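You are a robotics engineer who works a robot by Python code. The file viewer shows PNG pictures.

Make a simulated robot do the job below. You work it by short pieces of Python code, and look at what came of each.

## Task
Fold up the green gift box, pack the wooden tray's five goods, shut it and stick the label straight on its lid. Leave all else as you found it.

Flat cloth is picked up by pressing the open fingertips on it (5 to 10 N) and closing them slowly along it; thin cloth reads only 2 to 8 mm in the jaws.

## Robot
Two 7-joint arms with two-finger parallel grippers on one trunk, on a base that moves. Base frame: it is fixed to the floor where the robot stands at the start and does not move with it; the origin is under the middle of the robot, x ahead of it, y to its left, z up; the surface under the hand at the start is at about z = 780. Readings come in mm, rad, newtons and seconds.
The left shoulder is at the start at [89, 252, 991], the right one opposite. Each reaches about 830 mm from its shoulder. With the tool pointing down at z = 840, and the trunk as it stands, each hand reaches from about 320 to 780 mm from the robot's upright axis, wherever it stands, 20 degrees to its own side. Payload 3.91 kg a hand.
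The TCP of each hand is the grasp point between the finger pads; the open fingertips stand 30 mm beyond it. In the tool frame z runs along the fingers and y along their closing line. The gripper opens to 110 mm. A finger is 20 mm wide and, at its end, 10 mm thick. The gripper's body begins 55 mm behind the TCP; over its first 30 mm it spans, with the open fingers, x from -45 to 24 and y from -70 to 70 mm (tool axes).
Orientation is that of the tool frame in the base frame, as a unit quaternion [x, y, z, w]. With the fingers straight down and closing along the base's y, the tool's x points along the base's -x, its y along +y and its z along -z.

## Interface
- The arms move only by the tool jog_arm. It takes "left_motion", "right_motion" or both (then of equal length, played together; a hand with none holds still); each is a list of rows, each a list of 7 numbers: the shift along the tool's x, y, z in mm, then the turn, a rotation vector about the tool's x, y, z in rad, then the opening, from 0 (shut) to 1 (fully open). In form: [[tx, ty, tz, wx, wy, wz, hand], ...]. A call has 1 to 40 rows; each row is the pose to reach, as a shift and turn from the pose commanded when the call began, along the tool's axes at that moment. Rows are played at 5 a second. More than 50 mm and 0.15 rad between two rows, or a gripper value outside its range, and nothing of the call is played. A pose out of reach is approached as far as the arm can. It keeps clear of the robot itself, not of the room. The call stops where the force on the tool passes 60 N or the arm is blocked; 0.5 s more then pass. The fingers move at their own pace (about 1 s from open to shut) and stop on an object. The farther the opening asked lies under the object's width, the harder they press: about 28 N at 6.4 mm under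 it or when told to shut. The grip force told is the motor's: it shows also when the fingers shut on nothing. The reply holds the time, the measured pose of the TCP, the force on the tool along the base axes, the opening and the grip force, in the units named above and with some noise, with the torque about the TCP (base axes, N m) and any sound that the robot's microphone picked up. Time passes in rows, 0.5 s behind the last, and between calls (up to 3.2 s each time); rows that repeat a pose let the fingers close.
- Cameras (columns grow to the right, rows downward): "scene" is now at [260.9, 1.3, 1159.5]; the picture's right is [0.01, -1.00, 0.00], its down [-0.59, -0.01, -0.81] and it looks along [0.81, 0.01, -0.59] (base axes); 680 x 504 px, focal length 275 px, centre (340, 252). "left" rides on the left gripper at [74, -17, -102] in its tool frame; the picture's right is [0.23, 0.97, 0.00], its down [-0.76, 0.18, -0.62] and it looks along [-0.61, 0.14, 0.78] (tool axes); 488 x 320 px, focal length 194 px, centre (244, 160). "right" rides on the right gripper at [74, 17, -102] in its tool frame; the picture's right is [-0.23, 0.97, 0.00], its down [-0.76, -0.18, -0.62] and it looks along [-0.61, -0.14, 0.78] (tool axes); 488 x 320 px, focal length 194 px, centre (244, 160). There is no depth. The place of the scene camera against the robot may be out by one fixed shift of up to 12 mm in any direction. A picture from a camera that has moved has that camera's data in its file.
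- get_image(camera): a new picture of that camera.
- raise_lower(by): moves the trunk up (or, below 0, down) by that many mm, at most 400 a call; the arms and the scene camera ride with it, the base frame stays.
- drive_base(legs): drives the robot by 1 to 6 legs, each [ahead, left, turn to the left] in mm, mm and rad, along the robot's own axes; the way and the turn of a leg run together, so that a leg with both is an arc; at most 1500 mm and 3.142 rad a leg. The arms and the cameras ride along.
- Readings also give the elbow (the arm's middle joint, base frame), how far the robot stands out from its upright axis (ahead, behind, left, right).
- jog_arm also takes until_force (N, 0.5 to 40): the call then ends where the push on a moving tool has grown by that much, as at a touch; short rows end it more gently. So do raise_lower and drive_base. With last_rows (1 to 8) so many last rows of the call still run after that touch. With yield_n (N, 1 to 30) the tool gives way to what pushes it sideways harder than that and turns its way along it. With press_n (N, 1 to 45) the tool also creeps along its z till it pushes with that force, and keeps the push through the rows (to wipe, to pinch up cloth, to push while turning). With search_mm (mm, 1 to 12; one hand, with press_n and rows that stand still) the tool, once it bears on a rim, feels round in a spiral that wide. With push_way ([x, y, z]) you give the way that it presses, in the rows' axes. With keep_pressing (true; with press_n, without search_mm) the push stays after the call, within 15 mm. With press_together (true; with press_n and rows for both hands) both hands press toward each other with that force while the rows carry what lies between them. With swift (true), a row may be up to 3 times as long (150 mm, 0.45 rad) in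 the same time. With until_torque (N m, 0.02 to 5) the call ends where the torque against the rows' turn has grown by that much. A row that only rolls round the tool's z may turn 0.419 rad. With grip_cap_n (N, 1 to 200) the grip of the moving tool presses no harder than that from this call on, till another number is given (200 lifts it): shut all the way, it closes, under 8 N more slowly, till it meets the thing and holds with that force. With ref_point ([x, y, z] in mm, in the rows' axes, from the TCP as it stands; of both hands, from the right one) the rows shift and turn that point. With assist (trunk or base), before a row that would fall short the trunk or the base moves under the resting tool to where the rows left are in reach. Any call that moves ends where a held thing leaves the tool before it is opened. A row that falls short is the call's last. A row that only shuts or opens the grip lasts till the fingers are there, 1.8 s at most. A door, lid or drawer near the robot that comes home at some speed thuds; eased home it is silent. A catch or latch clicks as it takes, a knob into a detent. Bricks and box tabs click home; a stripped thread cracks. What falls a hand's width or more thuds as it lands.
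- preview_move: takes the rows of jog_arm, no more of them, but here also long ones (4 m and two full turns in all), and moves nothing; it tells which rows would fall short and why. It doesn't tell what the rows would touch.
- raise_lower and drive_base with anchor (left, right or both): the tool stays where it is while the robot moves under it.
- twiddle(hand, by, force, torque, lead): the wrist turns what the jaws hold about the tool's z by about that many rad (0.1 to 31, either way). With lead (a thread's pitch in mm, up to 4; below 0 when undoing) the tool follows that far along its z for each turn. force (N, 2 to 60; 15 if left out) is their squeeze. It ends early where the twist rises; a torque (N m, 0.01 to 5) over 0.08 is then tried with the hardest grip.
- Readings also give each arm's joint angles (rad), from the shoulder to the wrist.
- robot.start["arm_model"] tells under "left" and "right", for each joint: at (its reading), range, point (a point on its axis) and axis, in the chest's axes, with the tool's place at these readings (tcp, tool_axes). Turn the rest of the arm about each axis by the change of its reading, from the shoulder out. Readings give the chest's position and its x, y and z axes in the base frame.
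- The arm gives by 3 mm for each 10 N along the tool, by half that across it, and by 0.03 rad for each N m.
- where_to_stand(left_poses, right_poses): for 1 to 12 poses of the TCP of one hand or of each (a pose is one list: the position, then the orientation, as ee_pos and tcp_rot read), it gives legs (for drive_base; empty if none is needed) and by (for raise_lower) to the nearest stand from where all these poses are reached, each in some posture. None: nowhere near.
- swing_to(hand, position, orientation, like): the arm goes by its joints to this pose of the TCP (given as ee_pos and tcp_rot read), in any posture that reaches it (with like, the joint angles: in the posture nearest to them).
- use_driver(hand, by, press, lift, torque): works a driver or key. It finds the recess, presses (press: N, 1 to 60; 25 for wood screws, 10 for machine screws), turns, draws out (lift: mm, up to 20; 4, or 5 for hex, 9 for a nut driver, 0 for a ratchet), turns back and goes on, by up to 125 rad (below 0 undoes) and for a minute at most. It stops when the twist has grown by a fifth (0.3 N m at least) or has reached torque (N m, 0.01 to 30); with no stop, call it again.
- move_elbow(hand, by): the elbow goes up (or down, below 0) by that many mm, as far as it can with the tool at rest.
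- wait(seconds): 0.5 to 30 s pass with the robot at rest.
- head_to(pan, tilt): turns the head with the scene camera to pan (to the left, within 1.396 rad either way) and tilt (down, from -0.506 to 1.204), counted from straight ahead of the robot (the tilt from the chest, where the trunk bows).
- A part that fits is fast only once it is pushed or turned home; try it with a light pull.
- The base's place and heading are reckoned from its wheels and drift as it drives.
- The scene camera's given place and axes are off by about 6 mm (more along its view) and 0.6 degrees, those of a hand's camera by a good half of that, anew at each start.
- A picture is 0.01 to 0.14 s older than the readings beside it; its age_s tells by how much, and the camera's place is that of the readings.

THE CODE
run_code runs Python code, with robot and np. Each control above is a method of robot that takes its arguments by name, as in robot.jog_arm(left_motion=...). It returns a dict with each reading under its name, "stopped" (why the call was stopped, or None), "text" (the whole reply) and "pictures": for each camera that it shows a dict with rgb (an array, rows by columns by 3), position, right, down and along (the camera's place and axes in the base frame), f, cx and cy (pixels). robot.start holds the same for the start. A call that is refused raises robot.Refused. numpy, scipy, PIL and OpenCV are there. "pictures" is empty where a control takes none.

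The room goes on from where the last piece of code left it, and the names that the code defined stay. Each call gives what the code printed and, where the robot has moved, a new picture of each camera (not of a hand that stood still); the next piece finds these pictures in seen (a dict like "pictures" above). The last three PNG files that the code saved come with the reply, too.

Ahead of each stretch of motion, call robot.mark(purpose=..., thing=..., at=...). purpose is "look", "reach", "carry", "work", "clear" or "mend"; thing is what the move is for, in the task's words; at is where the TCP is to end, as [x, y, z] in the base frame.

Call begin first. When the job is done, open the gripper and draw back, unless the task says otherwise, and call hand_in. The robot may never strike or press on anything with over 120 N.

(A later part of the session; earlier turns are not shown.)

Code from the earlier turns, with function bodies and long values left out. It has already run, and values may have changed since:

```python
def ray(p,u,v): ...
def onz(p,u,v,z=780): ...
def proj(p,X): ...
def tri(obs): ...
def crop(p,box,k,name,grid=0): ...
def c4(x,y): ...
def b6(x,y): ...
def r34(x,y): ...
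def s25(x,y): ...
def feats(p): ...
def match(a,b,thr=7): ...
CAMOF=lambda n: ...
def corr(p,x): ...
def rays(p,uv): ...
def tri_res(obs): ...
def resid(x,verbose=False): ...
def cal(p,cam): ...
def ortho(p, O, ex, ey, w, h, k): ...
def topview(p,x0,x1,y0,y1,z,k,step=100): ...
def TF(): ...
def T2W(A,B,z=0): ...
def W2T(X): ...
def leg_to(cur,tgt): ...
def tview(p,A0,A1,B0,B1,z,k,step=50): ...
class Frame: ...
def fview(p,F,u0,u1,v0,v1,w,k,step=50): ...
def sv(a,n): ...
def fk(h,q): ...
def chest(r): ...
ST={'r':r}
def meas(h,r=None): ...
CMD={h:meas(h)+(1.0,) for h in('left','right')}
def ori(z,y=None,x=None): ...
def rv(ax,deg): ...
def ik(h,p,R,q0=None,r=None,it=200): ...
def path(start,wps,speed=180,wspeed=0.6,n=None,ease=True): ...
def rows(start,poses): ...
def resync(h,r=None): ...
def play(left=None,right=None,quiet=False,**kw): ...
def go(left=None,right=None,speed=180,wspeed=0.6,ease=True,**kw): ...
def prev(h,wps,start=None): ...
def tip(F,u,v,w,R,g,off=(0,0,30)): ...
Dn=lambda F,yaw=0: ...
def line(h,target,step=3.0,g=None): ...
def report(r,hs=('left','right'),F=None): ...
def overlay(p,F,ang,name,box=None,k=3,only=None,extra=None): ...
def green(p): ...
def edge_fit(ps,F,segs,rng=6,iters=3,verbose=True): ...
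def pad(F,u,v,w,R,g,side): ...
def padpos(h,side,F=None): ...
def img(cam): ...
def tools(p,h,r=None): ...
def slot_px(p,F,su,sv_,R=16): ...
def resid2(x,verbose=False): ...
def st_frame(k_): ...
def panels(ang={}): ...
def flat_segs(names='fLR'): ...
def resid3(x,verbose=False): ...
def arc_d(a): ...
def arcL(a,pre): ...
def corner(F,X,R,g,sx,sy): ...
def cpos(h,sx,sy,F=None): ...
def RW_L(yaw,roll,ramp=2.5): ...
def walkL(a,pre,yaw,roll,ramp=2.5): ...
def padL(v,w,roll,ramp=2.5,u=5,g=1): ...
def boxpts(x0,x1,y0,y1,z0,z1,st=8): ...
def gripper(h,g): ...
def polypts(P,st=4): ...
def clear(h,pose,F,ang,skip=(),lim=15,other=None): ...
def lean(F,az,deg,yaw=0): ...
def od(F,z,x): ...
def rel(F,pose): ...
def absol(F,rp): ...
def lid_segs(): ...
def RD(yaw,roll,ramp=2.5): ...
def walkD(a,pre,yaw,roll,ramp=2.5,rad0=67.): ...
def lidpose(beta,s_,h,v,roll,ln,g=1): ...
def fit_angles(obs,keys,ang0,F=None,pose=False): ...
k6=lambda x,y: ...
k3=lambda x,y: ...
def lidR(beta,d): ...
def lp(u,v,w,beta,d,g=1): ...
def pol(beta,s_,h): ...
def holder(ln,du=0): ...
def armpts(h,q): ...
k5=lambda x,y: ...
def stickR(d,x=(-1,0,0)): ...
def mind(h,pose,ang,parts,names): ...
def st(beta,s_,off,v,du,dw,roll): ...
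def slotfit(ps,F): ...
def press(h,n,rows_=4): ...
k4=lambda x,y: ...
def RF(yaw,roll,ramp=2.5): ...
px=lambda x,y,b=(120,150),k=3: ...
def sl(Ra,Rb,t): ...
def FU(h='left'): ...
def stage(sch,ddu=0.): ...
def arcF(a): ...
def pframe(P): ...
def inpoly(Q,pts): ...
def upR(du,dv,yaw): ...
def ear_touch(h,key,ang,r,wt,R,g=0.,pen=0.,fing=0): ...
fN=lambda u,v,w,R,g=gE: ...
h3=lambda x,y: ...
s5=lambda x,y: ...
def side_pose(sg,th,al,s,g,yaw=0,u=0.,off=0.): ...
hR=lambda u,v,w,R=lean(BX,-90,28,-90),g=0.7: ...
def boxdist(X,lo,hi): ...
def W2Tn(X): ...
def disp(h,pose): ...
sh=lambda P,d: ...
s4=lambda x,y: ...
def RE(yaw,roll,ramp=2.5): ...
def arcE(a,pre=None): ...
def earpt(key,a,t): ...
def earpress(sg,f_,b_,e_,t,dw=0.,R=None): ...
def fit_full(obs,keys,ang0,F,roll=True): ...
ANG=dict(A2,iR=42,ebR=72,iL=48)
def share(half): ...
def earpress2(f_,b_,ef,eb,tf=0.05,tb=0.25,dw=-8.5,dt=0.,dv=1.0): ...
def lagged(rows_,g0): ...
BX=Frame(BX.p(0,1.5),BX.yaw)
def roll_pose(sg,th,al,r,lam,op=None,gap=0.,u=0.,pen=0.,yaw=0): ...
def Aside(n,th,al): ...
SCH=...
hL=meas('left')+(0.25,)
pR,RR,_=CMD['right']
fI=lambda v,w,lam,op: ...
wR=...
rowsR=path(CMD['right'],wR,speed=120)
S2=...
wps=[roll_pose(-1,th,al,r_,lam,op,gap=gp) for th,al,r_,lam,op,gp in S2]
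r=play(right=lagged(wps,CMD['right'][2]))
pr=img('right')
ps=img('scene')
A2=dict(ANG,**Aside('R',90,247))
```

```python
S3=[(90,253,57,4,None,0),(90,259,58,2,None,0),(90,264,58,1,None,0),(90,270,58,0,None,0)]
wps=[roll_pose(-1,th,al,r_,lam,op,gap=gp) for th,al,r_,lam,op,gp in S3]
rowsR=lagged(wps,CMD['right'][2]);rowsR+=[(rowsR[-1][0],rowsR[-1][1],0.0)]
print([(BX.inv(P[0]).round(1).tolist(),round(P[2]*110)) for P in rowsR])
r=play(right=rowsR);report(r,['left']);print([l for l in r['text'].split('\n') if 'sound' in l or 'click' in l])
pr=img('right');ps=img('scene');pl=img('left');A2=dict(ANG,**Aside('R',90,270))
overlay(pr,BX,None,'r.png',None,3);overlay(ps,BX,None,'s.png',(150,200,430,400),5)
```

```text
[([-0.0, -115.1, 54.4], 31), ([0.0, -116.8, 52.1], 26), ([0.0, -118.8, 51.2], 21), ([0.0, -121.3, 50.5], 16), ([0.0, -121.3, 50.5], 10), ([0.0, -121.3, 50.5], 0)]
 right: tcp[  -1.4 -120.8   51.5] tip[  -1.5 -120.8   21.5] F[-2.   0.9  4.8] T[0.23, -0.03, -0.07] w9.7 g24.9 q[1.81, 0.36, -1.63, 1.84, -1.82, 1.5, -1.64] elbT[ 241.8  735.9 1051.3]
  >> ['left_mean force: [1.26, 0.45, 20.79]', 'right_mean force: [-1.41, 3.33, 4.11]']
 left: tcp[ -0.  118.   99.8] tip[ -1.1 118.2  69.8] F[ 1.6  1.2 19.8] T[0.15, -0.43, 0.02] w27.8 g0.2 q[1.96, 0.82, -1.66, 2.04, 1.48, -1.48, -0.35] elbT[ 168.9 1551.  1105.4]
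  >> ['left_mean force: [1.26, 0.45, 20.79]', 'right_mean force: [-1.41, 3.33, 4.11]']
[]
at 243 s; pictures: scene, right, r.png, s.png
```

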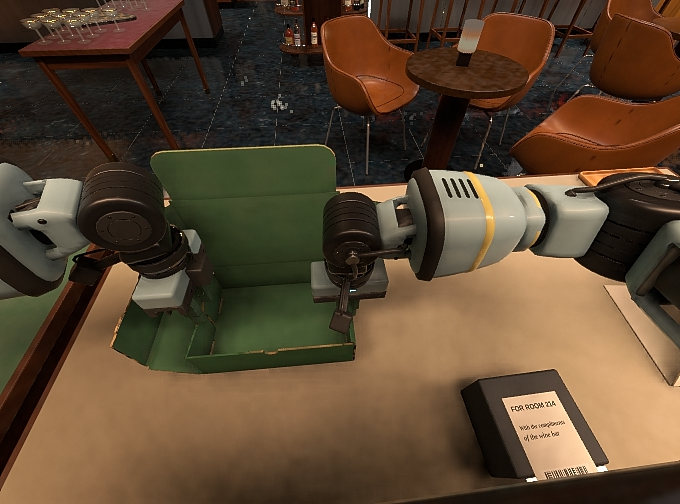

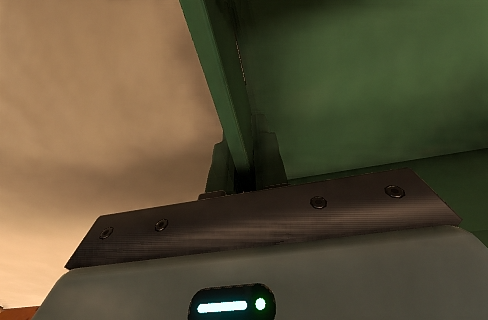

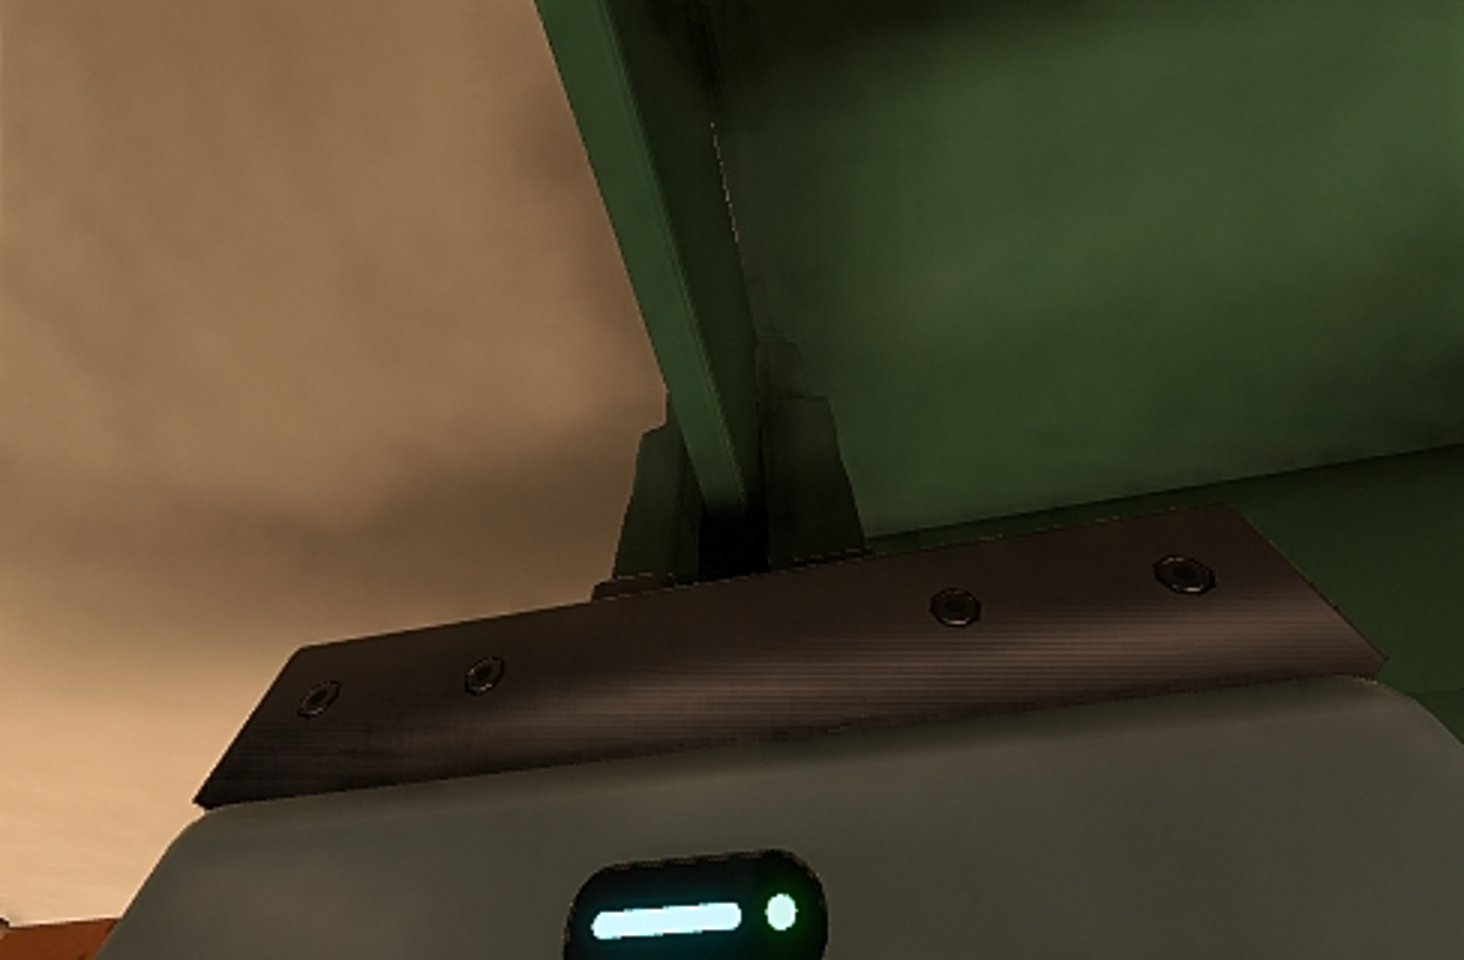

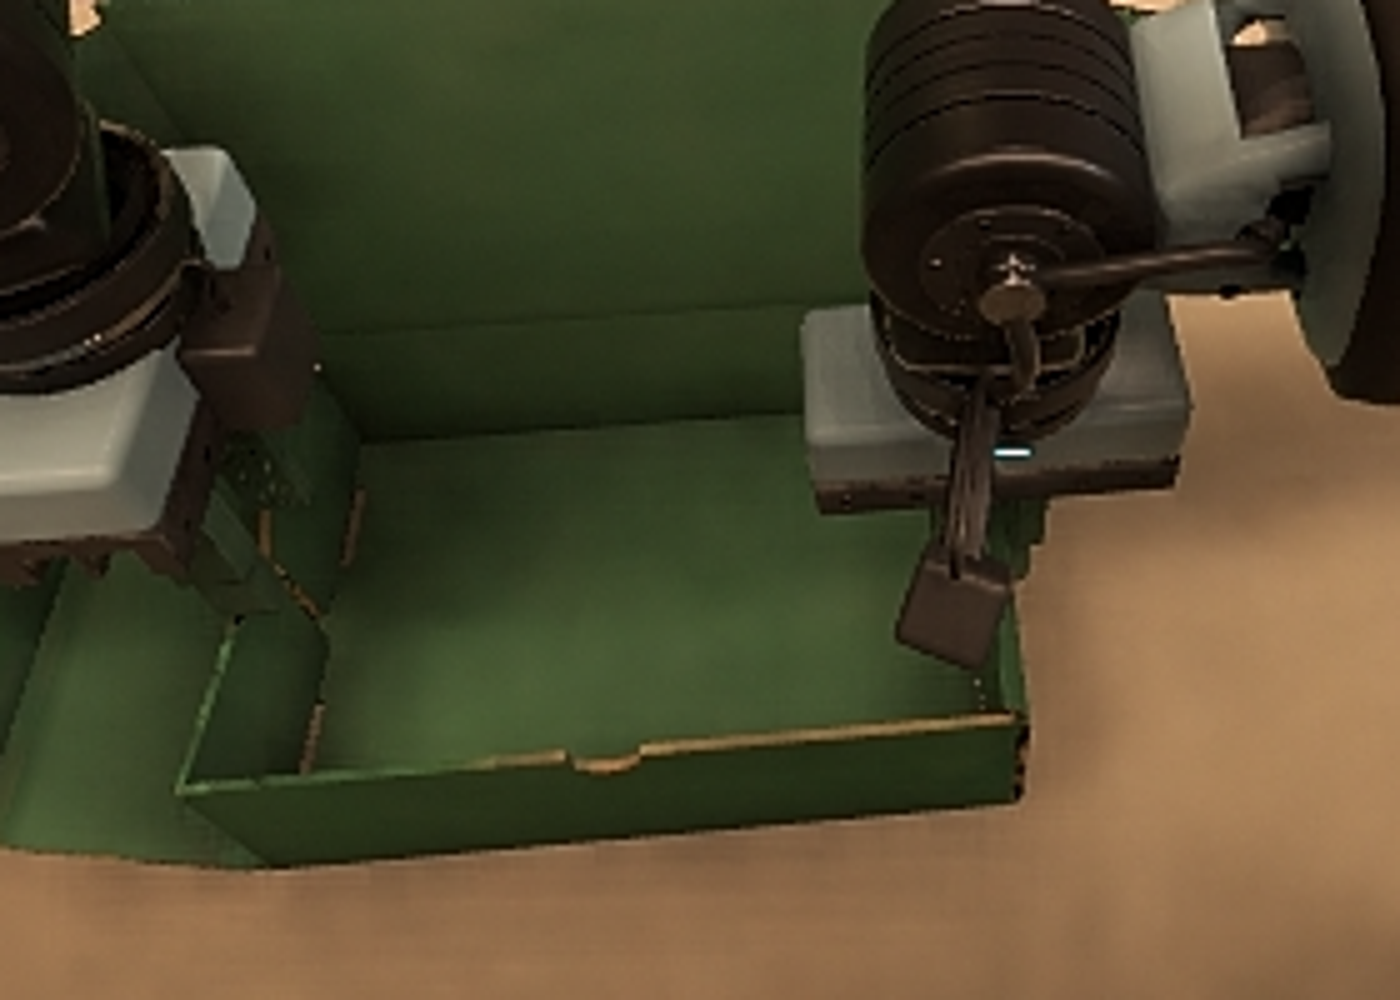

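```python
def sounds(r): return [l for l in r['text'].split('\n') if any(k in l.lower() for k in('sound','click','heard','thud'))]
pR,RR,_=CMD['right']
robot.mark(purpose='work',thing='press the right inner wall down until its tabs click',at=list(pR+[0,0,-10]))
r=play(right=line('right',(pR+[0,0,-22],RR,0.0),3.0),until_force=38)
print(sounds(r));report(r,['left'])
pr=img('right');overlay(pr,BX,None,'r.png',(150,0,330,200),6)
```

```text
right: tcp[   0.4 -121.3   47.3] tip[   0.6 -121.6   17.3] F[1.6 0.3 0.1] T[0.02, -0.19, -0.18] w8.3 g25.1 q[1.81, 0.36, -1.63, 1.83, -1.84, 1.5, -1.63] elbT[ 243.5  735.  1051. ]
  >> ["stopped in row 8 (right hand): the force on the tool changed by as much as was asked; the commanded pose now lies on the row's line, as far along as the tool got"]
[]
 left: tcp[  2.  118.5 101.4] tip[  1.3 118.8  71.4] F[0.3 0.6 3.2] T[-0.0, -0.1, 0.0] w27.8 g0.4 q[1.96, 0.82, -1.66, 2.05, 1.47, -1.48, -0.35] elbT[ 169.  1552.8 1105.7]
  >> ["stopped in row 8 (right hand): the force on the tool changed by as much as was asked; the commanded pose now lies on the row's line, as far along as the tool got"]
at 246 s; pictures: scene, right, r.png
```

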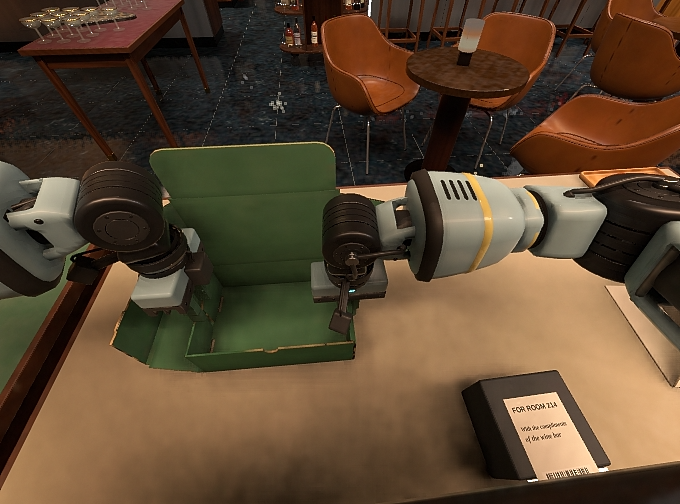

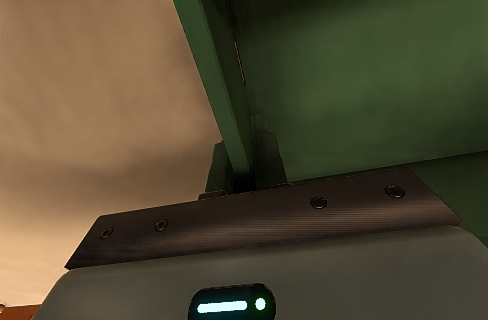

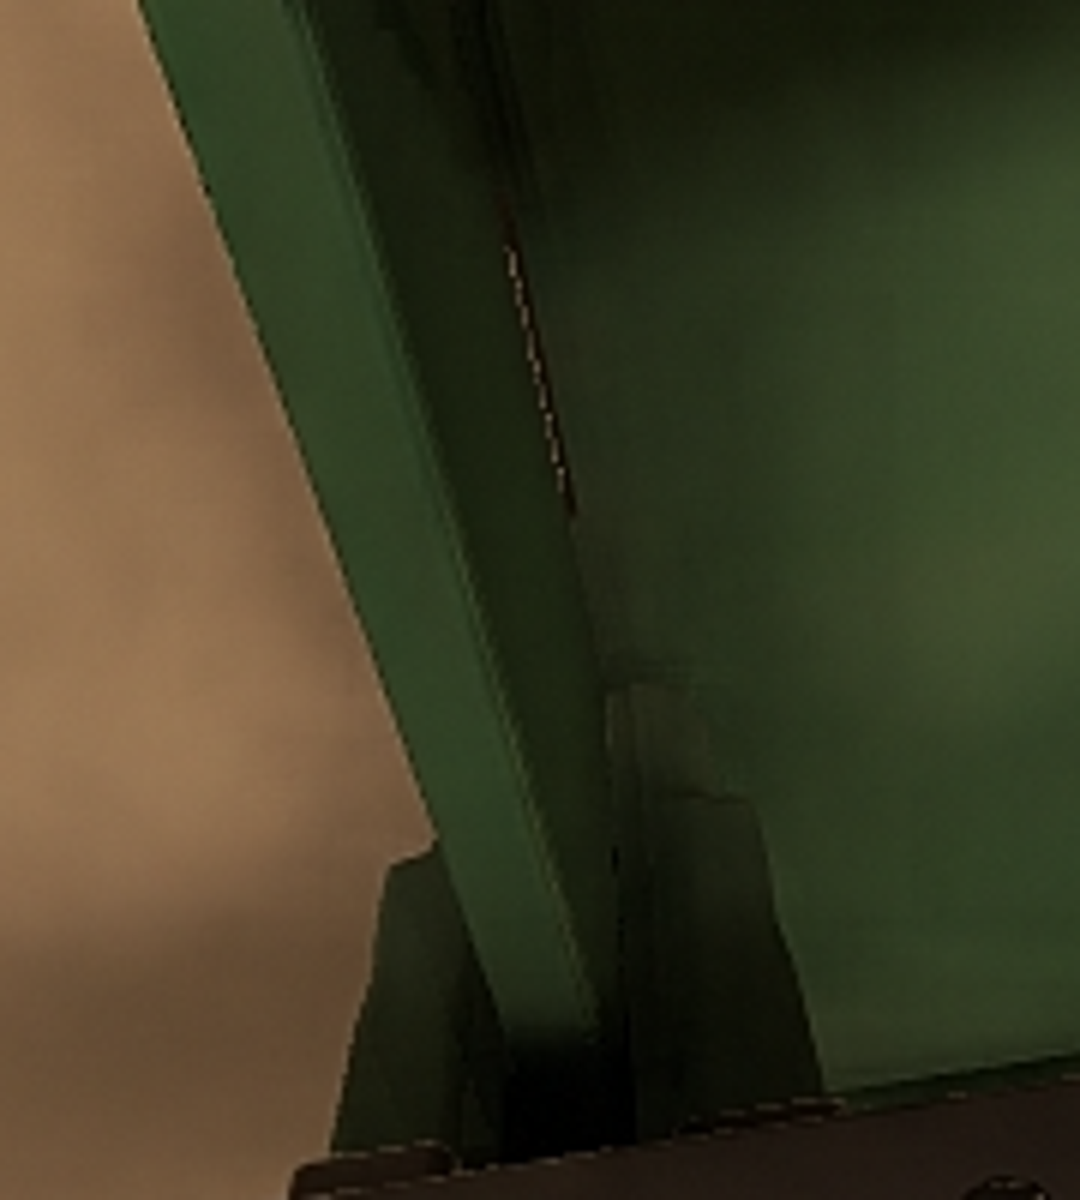

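```python
print(ST['r']['text'][-600:])
resync('left');pL,RL,gL=CMD['left']
lam=24;Rp=rv(BX.d(0,1,0),-lam)@Dn(BX,0)
def palm(w,R,v=-121.4,u=8): return tip(BX,u,v,w,R,0.0)
P1=palm(19,Rp)
print(BX.inv(P1[0]+Rp@np.array([24,0,-55.])),clear('right',P1,BX,dict(ANG,**Aside('R',90,270)),lim=20),disp('right',P1))
prev('right',[P1])
```

```text
.361, -1.634, 1.833, -1.836, 1.499, -1.634]
right_elbow: [704.7, 154.8, 1051.0]
right joints allow a turn about the tool's z of: [4.887, -1.396]
trunk travel left (down, up): [-394.0, 120.0]
robot x, y, heading: [393.5, 561.2, -0.181]
stands out: [495.0, 294.0, 541.0, 398.0]
chest position: [440.3, 551.6, 1139.1]
chest axes: [[0.8735, -0.1601, -0.4598], [0.1803, 0.9836, 0.0001], [0.4522, -0.083, 0.888]]
head pan, tilt: [-0.099, 0.901]
stopped in row 8 (right hand): the force on the tool changed by as much as was asked; the commanded pose now lies on the row's line, as far along as the tool got
[ -48.5 -121.4   86.9] ['f+/base:13', 'f-/base:13', 'f+/efR:0', 'f-/efR:0', 'body/efR:13', 'f+/ebR:0', 'f-/ebR:0', 'f+/oR:3', 'f-/oR:2', 'body/oR:8', 'f+/sR:1', 'f-/sR:1', 'body/sR:8', 'f+/iR:2', 'f-/iR:3', 'body/iR:8', 'f+/table:15', 'f-/table:15'] 137
right every row is in reach
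at 246 s; pictures: scene
```

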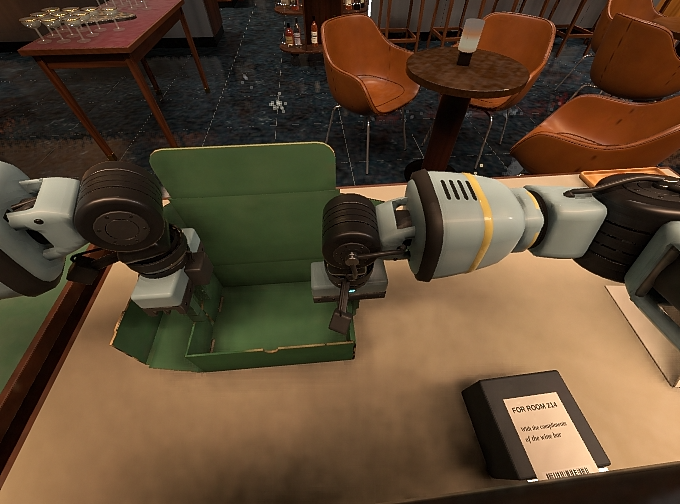

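```python
robot.mark(purpose='work',thing='press the top of the right wall down until its tabs click',at=list(palm(10,Rp)[0]))
rowsR=[CMD['right']]+path(CMD['right'],[P1],wspeed=0.4)
rowsL=path(CMD['left'],[(pL+[0,0,-8],RL,gL)],n=2)
r=play(right=rowsR,left=rowsL,grip_cap_n=6);print(sounds(r))
r=play(right=line('right',palm(2,Rp),2.5),until_force=25);print(sounds(r));report(r,['left'])
pr=img('right');ps=img('scene');overlay(pr,BX,None,'r.png',(150,0,330,200),6);overlay(ps,BX,None,'s.png',(150,200,430,400),5)
```

```text
left: tcp[  1.9 116.8  99.1] tip[  1.3 117.1  69.1] F[-3.3  0.2 19.3] T[0.14, -0.08, 0.04] w27.5 g0.0 q[1.96, 0.82, -1.66, 2.04, 1.46, -1.48, -0.35] elbT[ 170.4 1552.6 1105.7]
 right: tcp[  -5.8 -121.9   47.7] tip[   6.  -122.1   20.1] F[-0.3  2.4  0. ] T[-0.17, 0.26, -0.15] w9.1 g7.6 q[1.82, 0.37, -1.76, 2.07, -2.29, 1.53, -1.34] elbT[ 241.7  733.  1051.8]
[]
 right: tcp[  -3.5 -120.4   42.6] tip[   8.3 -120.5   15. ] F[1.8 0.7 1.7] T[-0.21, 0.21, -0.09] w8.8 g7.0 q[1.81, 0.36, -1.77, 2.06, -2.31, 1.52, -1.34] elbT[ 238.5  732.9 1045. ]
  >> ["stopped in row 7 (right hand): the force on the tool changed by as much as was asked; the commanded pose now lies on the row's line, as far along as the tool got"]
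[]
 left: tcp[  4.9 118.2 101. ] tip[  4.6 118.5  71. ] F[-0.6 -1.1  3.5] T[0.02, -0.05, 0.02] w27.5 g0.0 q[1.96, 0.82, -1.65, 2.05, 1.46, -1.48, -0.34] elbT[ 171.8 1553.5 1105.6]
  >> ["stopped in row 7 (right hand): the force on the tool changed by as much as was asked; the commanded pose now lies on the row's line, as far along as the tool got"]
at 250 s; pictures: scene, right, r.png, s.png
```

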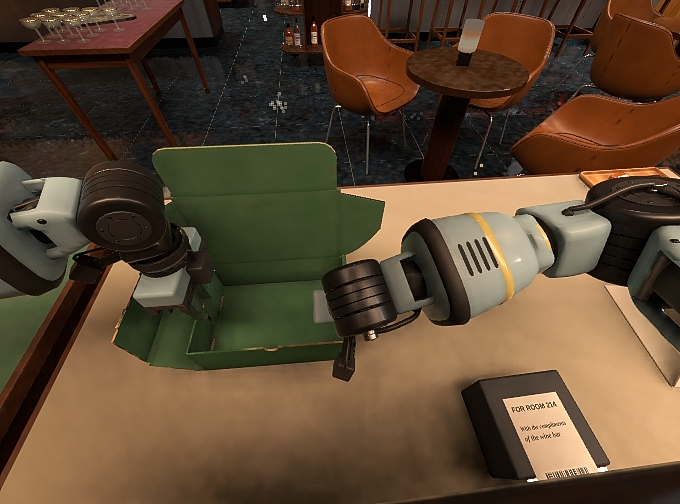

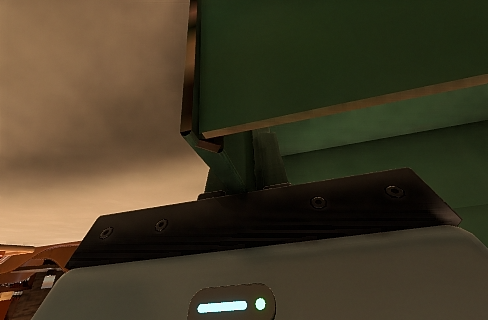

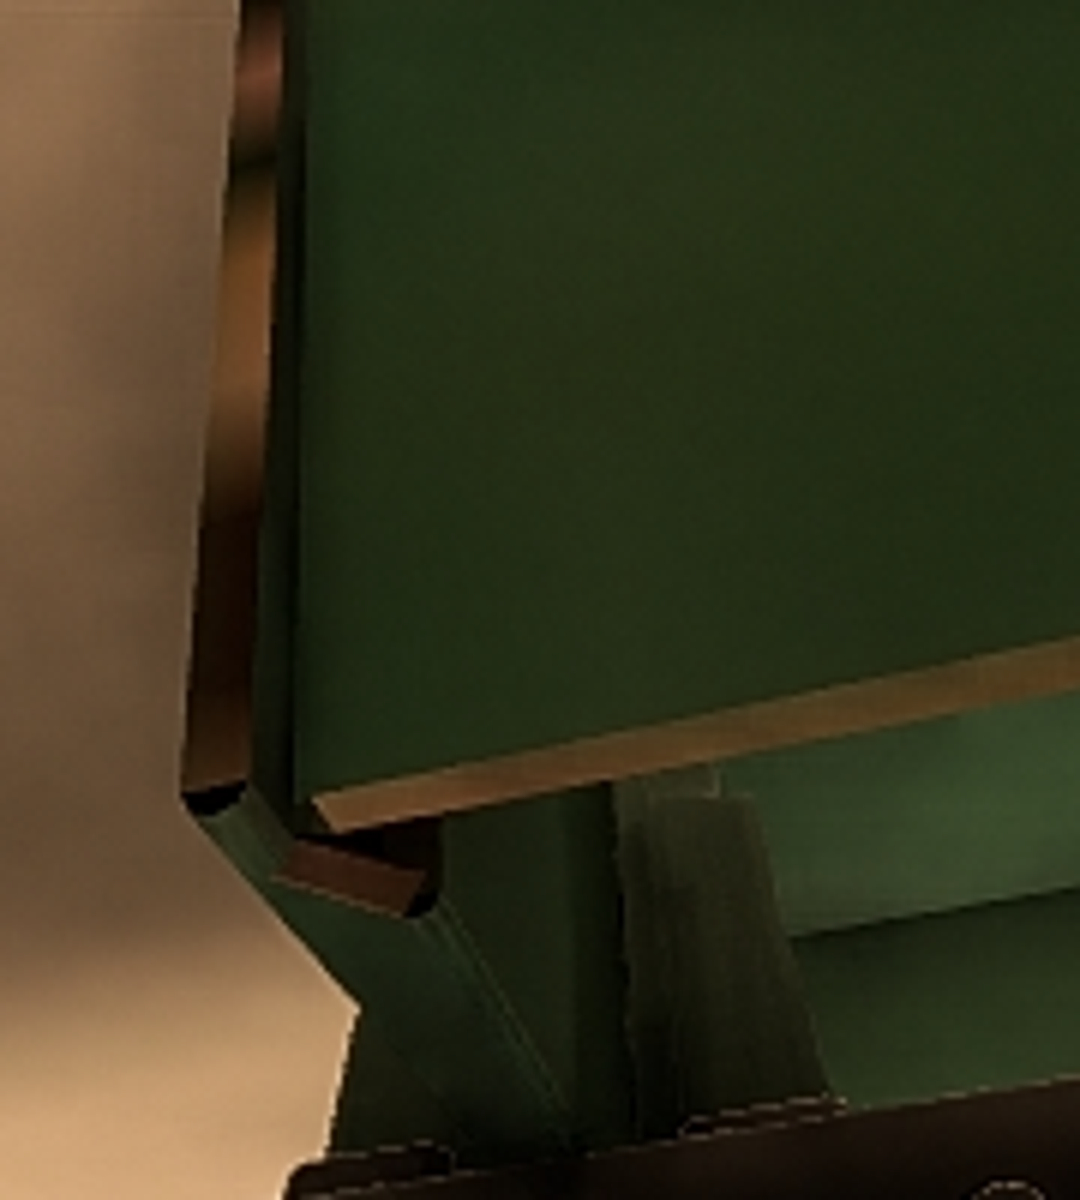

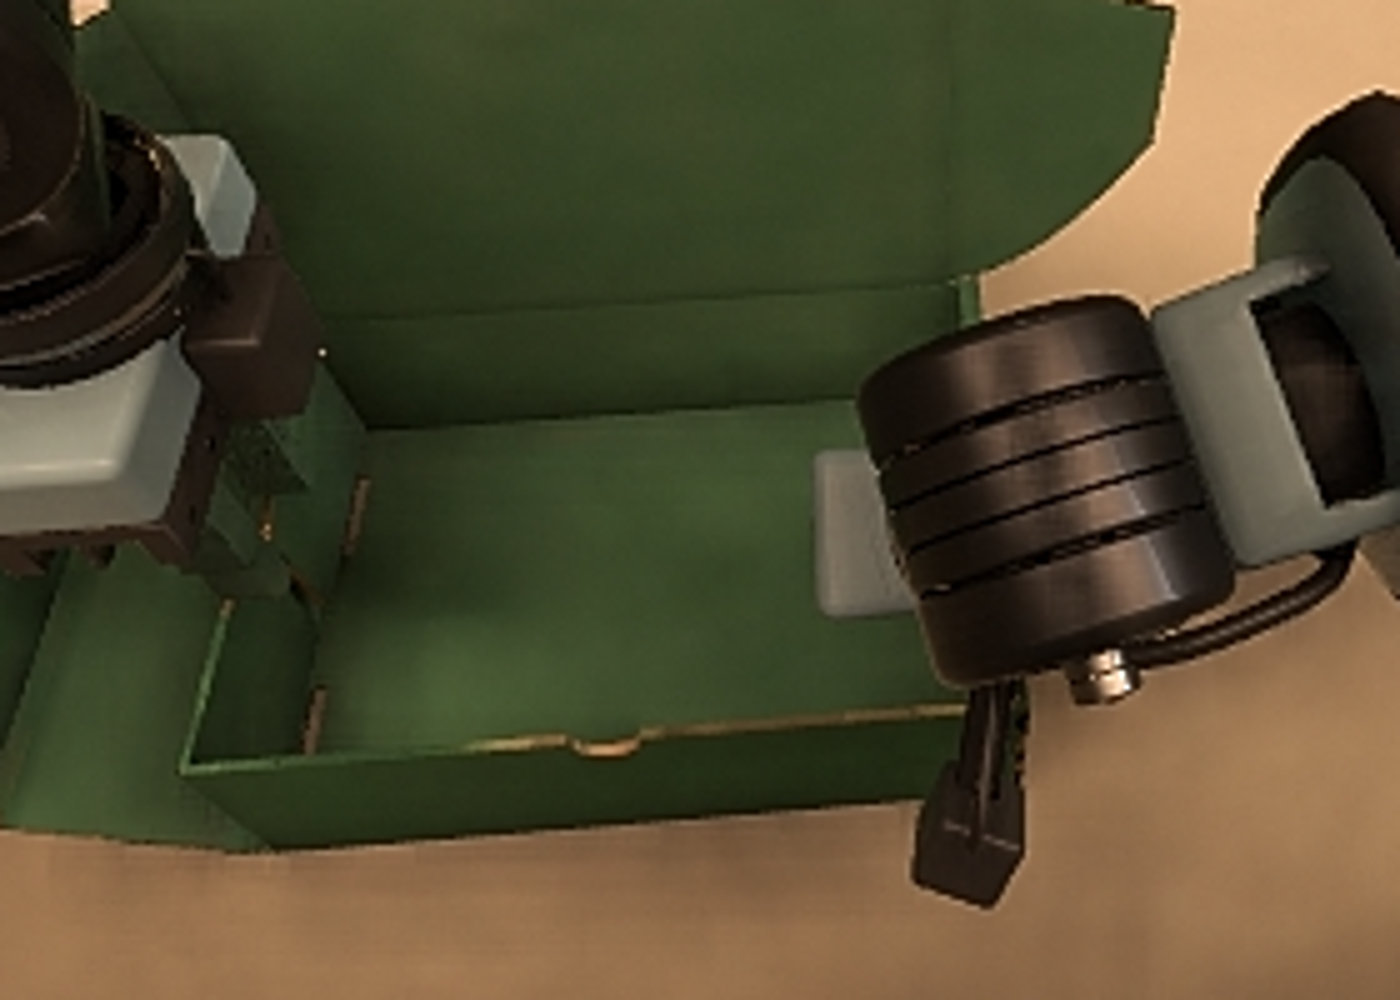

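```python
s5=lambda x,y:(150+x/5-.5,200+y/5-.5)
obs=[(ps,'slotL-1',None,s5(316,722)),(ps,'slotL1',None,s5(357,516)),(ps,'f',6,s5(186,769)),(ps,'f',2,s5(644,733)),(ps,'f',5,s5(568,738)),(ps,'base',2,s5(368,429)),(ps,'b',1,s5(968,279))]
ps_=ps
A2,F2=fit_full(obs,['f','b'],ANG,BX,roll=False)
def onplane(p,uv,o,n):
    d=p['along']+p['right']*(uv[0]-p['cx'])/p['f']+p['down']*(uv[1]-p['cy'])/p['f'];return p['position']+d*((o-p['position'])@n)/(d@n)
c6=lambda x,y:(150+x/6-.5,y/6-.5)
print(F2.inv(pr['position']))
for nm,u_,pts in[('outer',-80.5,[(184,793),(244,781),(240,0),(283,0)]),('spine',-78,[(293,841),(273,880),(407,916),(424,873)]),('front out',-81.5,[(312,795),(1080,640)]),('front in',-78.5,[(337,833),(1080,693)])]:
    print(nm,[F2.inv(onplane(pr,c6(*q_),F2.p(u_,0,0),F2.d(1,0,0)))[1:].round(1).tolist() for q_ in pts])
crop(pr,(160,60,300,200),9,'r.png')
```

```text
{'f': 89.5, 'b': 90.2} res [ 0.1  0.8  0.7 -0.9 -0.3 -0.1 -0.6  0.   0.9  0.1 -1.3 -0.1  0.2 -0. ] shift [ 6.  -0.2] yaw -0.16 roll 0.0
[-113.5 -106.3  101. ]
outer [[-125.9, 72.6], [-123.4, 72.6], [-126.8, 8.7], [-123.8, 10.6]]
spine [[-122.5, 74.0], [-123.3, 75.6], [-117.9, 78.4], [-117.2, 76.7]]
front out [[-120.2, 74.8], [-93.5, 74.9]]
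front in [[-120.5, 74.4], [-92.9, 74.8]]
at 250 s; pictures: r.png
```

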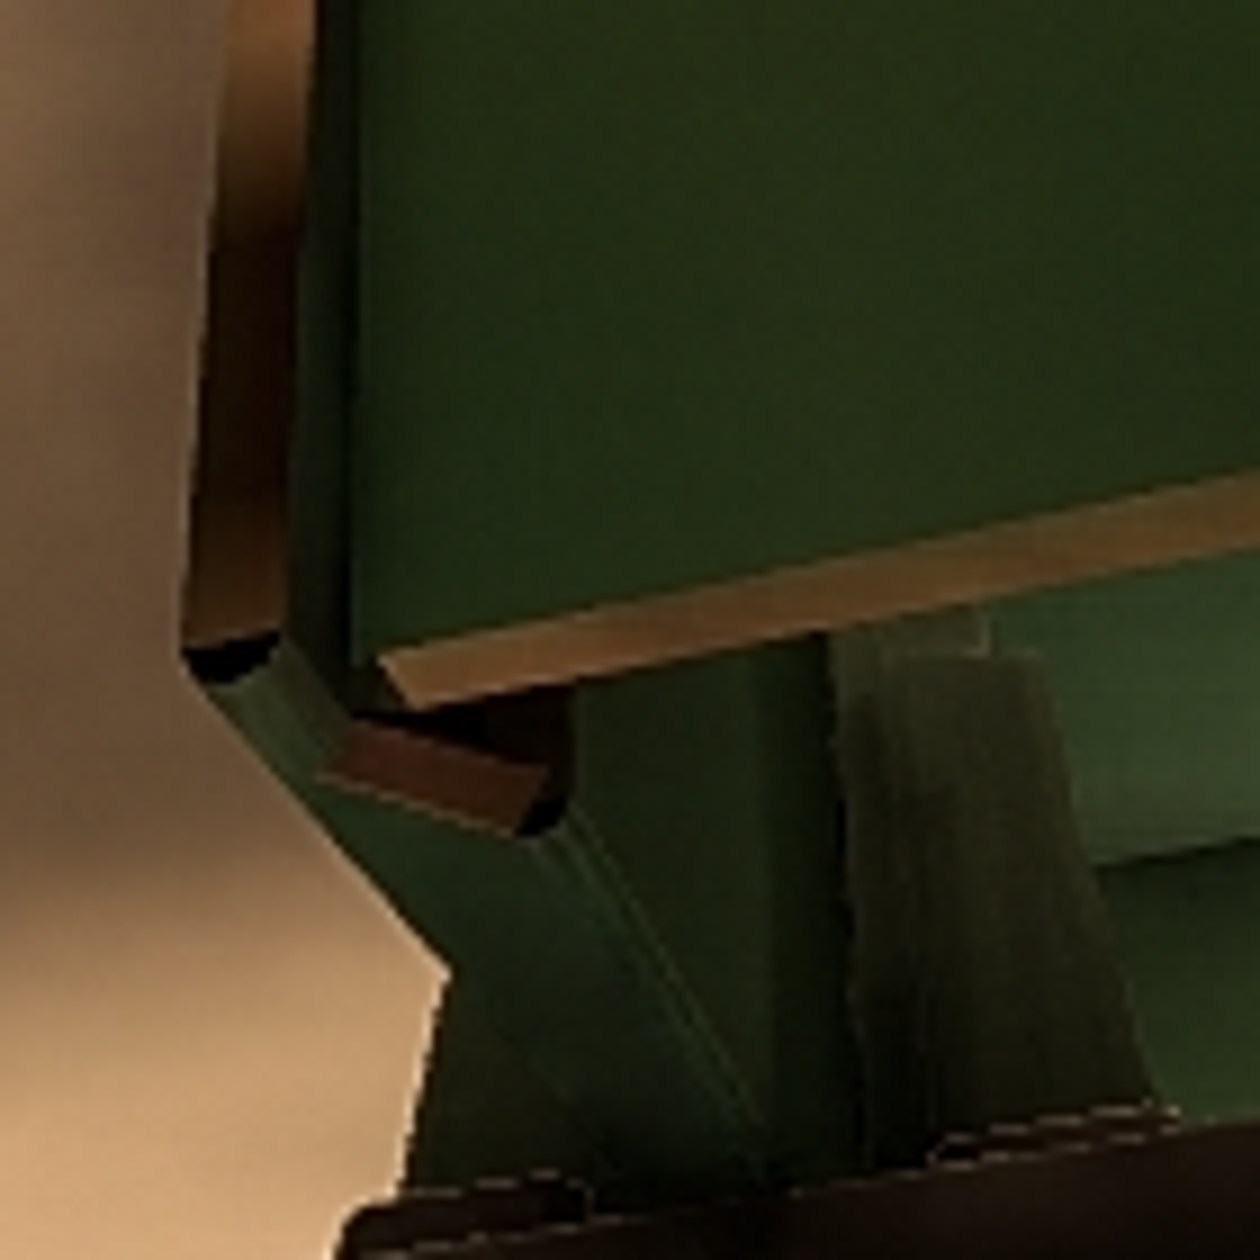

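```python
BX=F2
resync('right')
r=play(right=[CMD['right']]*12,press_n=45,push_way=list(CMD['right'][1].T@np.array([0,0,-1.])));print(sounds(r));report(r,['left'])
pr=img('right');crop(pr,(160,60,300,200),9,'r.png')
```

```text
right: tcp[  -9.6 -120.2   36.2] tip[   1.6 -120.2    8.4] F[-1.5 -6.2 43. ] T[-0.24, 1.3, -0.25] w9.7 g6.4 q[1.8, 0.36, -1.77, 2.04, -2.29, 1.5, -1.36] elbT[ 239.6  735.9 1044.6]
  >> ['left_mean force: [1.69, 0.27, 3.61]', 'right_mean force: [-1.53, -5.73, 37.95]', 'heard: click, click']
['heard: click, click']
 left: tcp[ -2.3 118.5 101.1] tip[ -2.7 118.8  71.1] F[1.5 0.9 3. ] T[0.03, 0.03, 0.02] w27.4 g0.1 q[1.96, 0.82, -1.65, 2.04, 1.46, -1.48, -0.35] elbT[ 168.9 1551.5 1103.8]
  >> ['left_mean force: [1.69, 0.27, 3.61]', 'right_mean force: [-1.53, -5.73, 37.95]', 'heard: click, click']
at 253 s; pictures: scene, right, r.png
```

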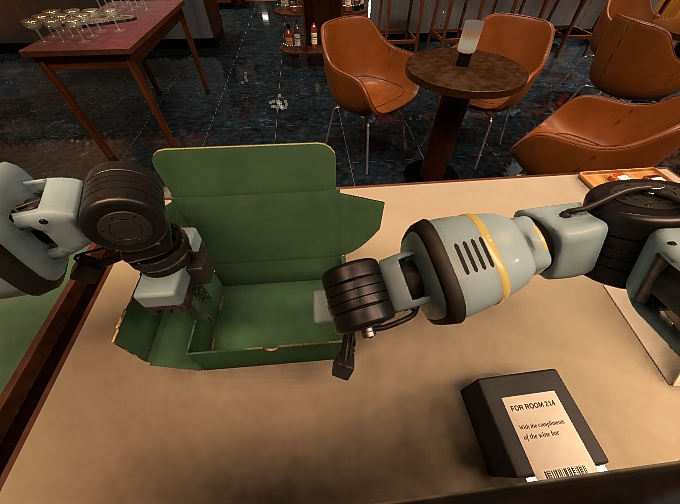

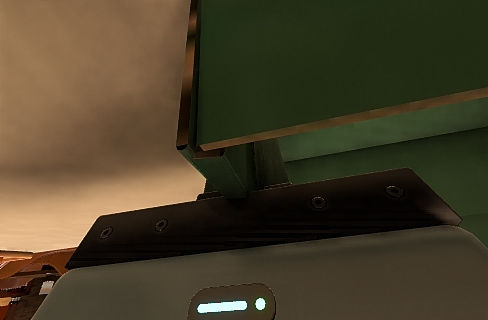

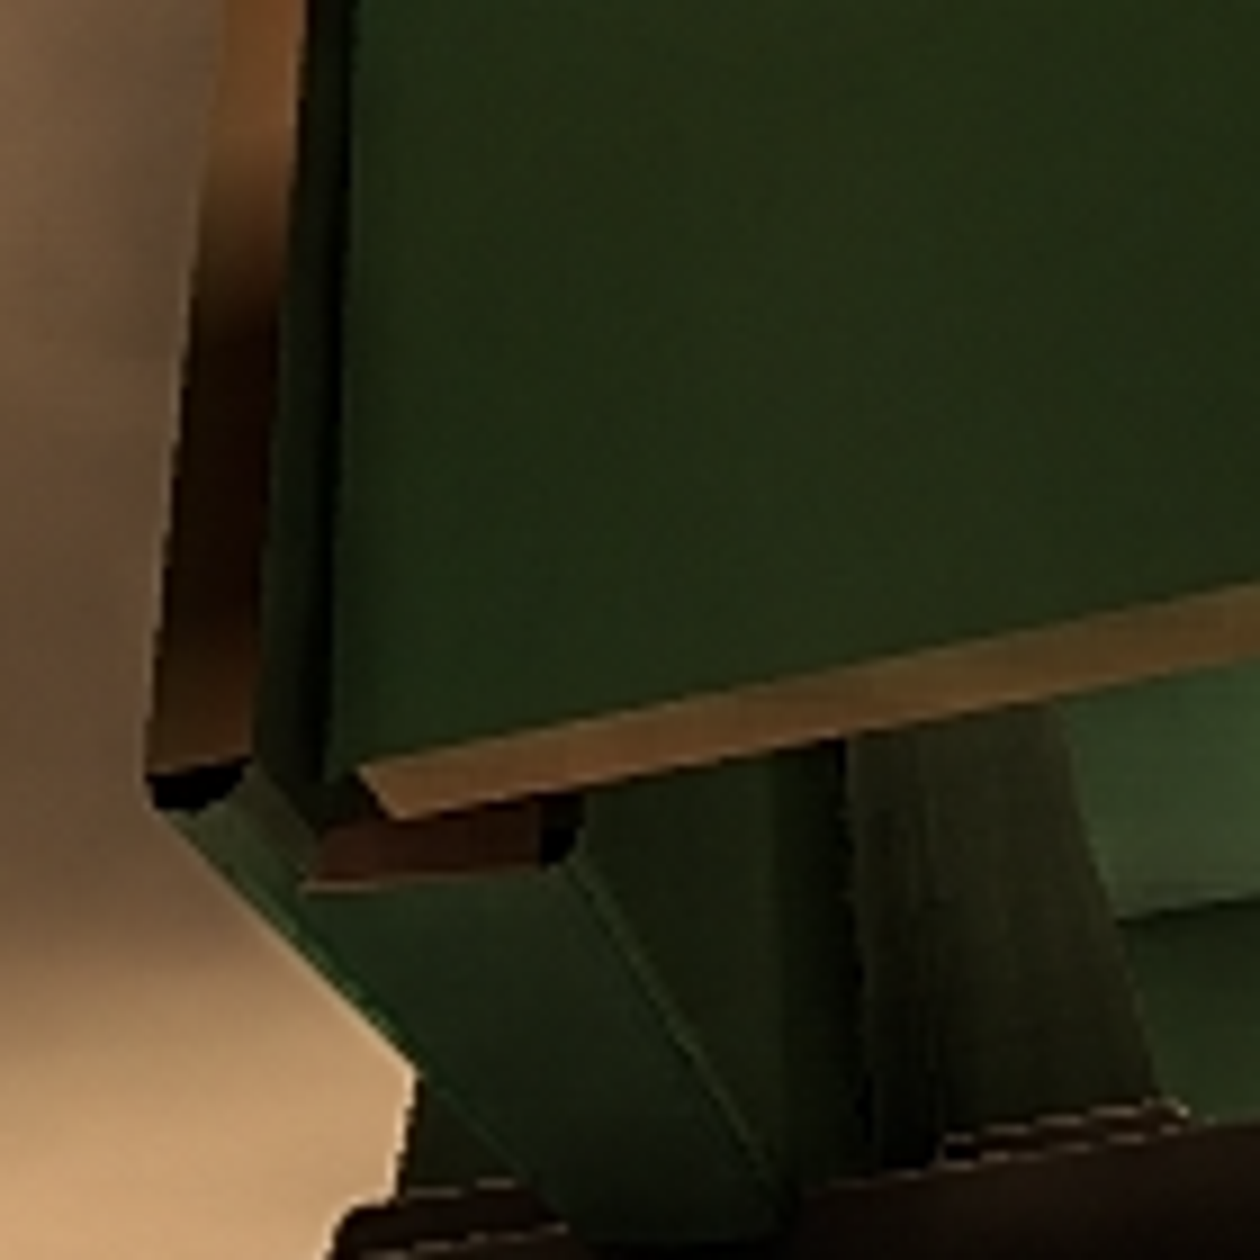

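```python
ps=img('scene');pl=img('left')
ANG.update(Aside('R',90,270));ANG.update(oL=31,iL=54)
overlay(pl,BX,ANG,'l.png',None,3);overlay(ps,BX,ANG,'s.png',(90,120,400,400),4.5)
```

```text
at 253 s; pictures: l.png, s.png
```

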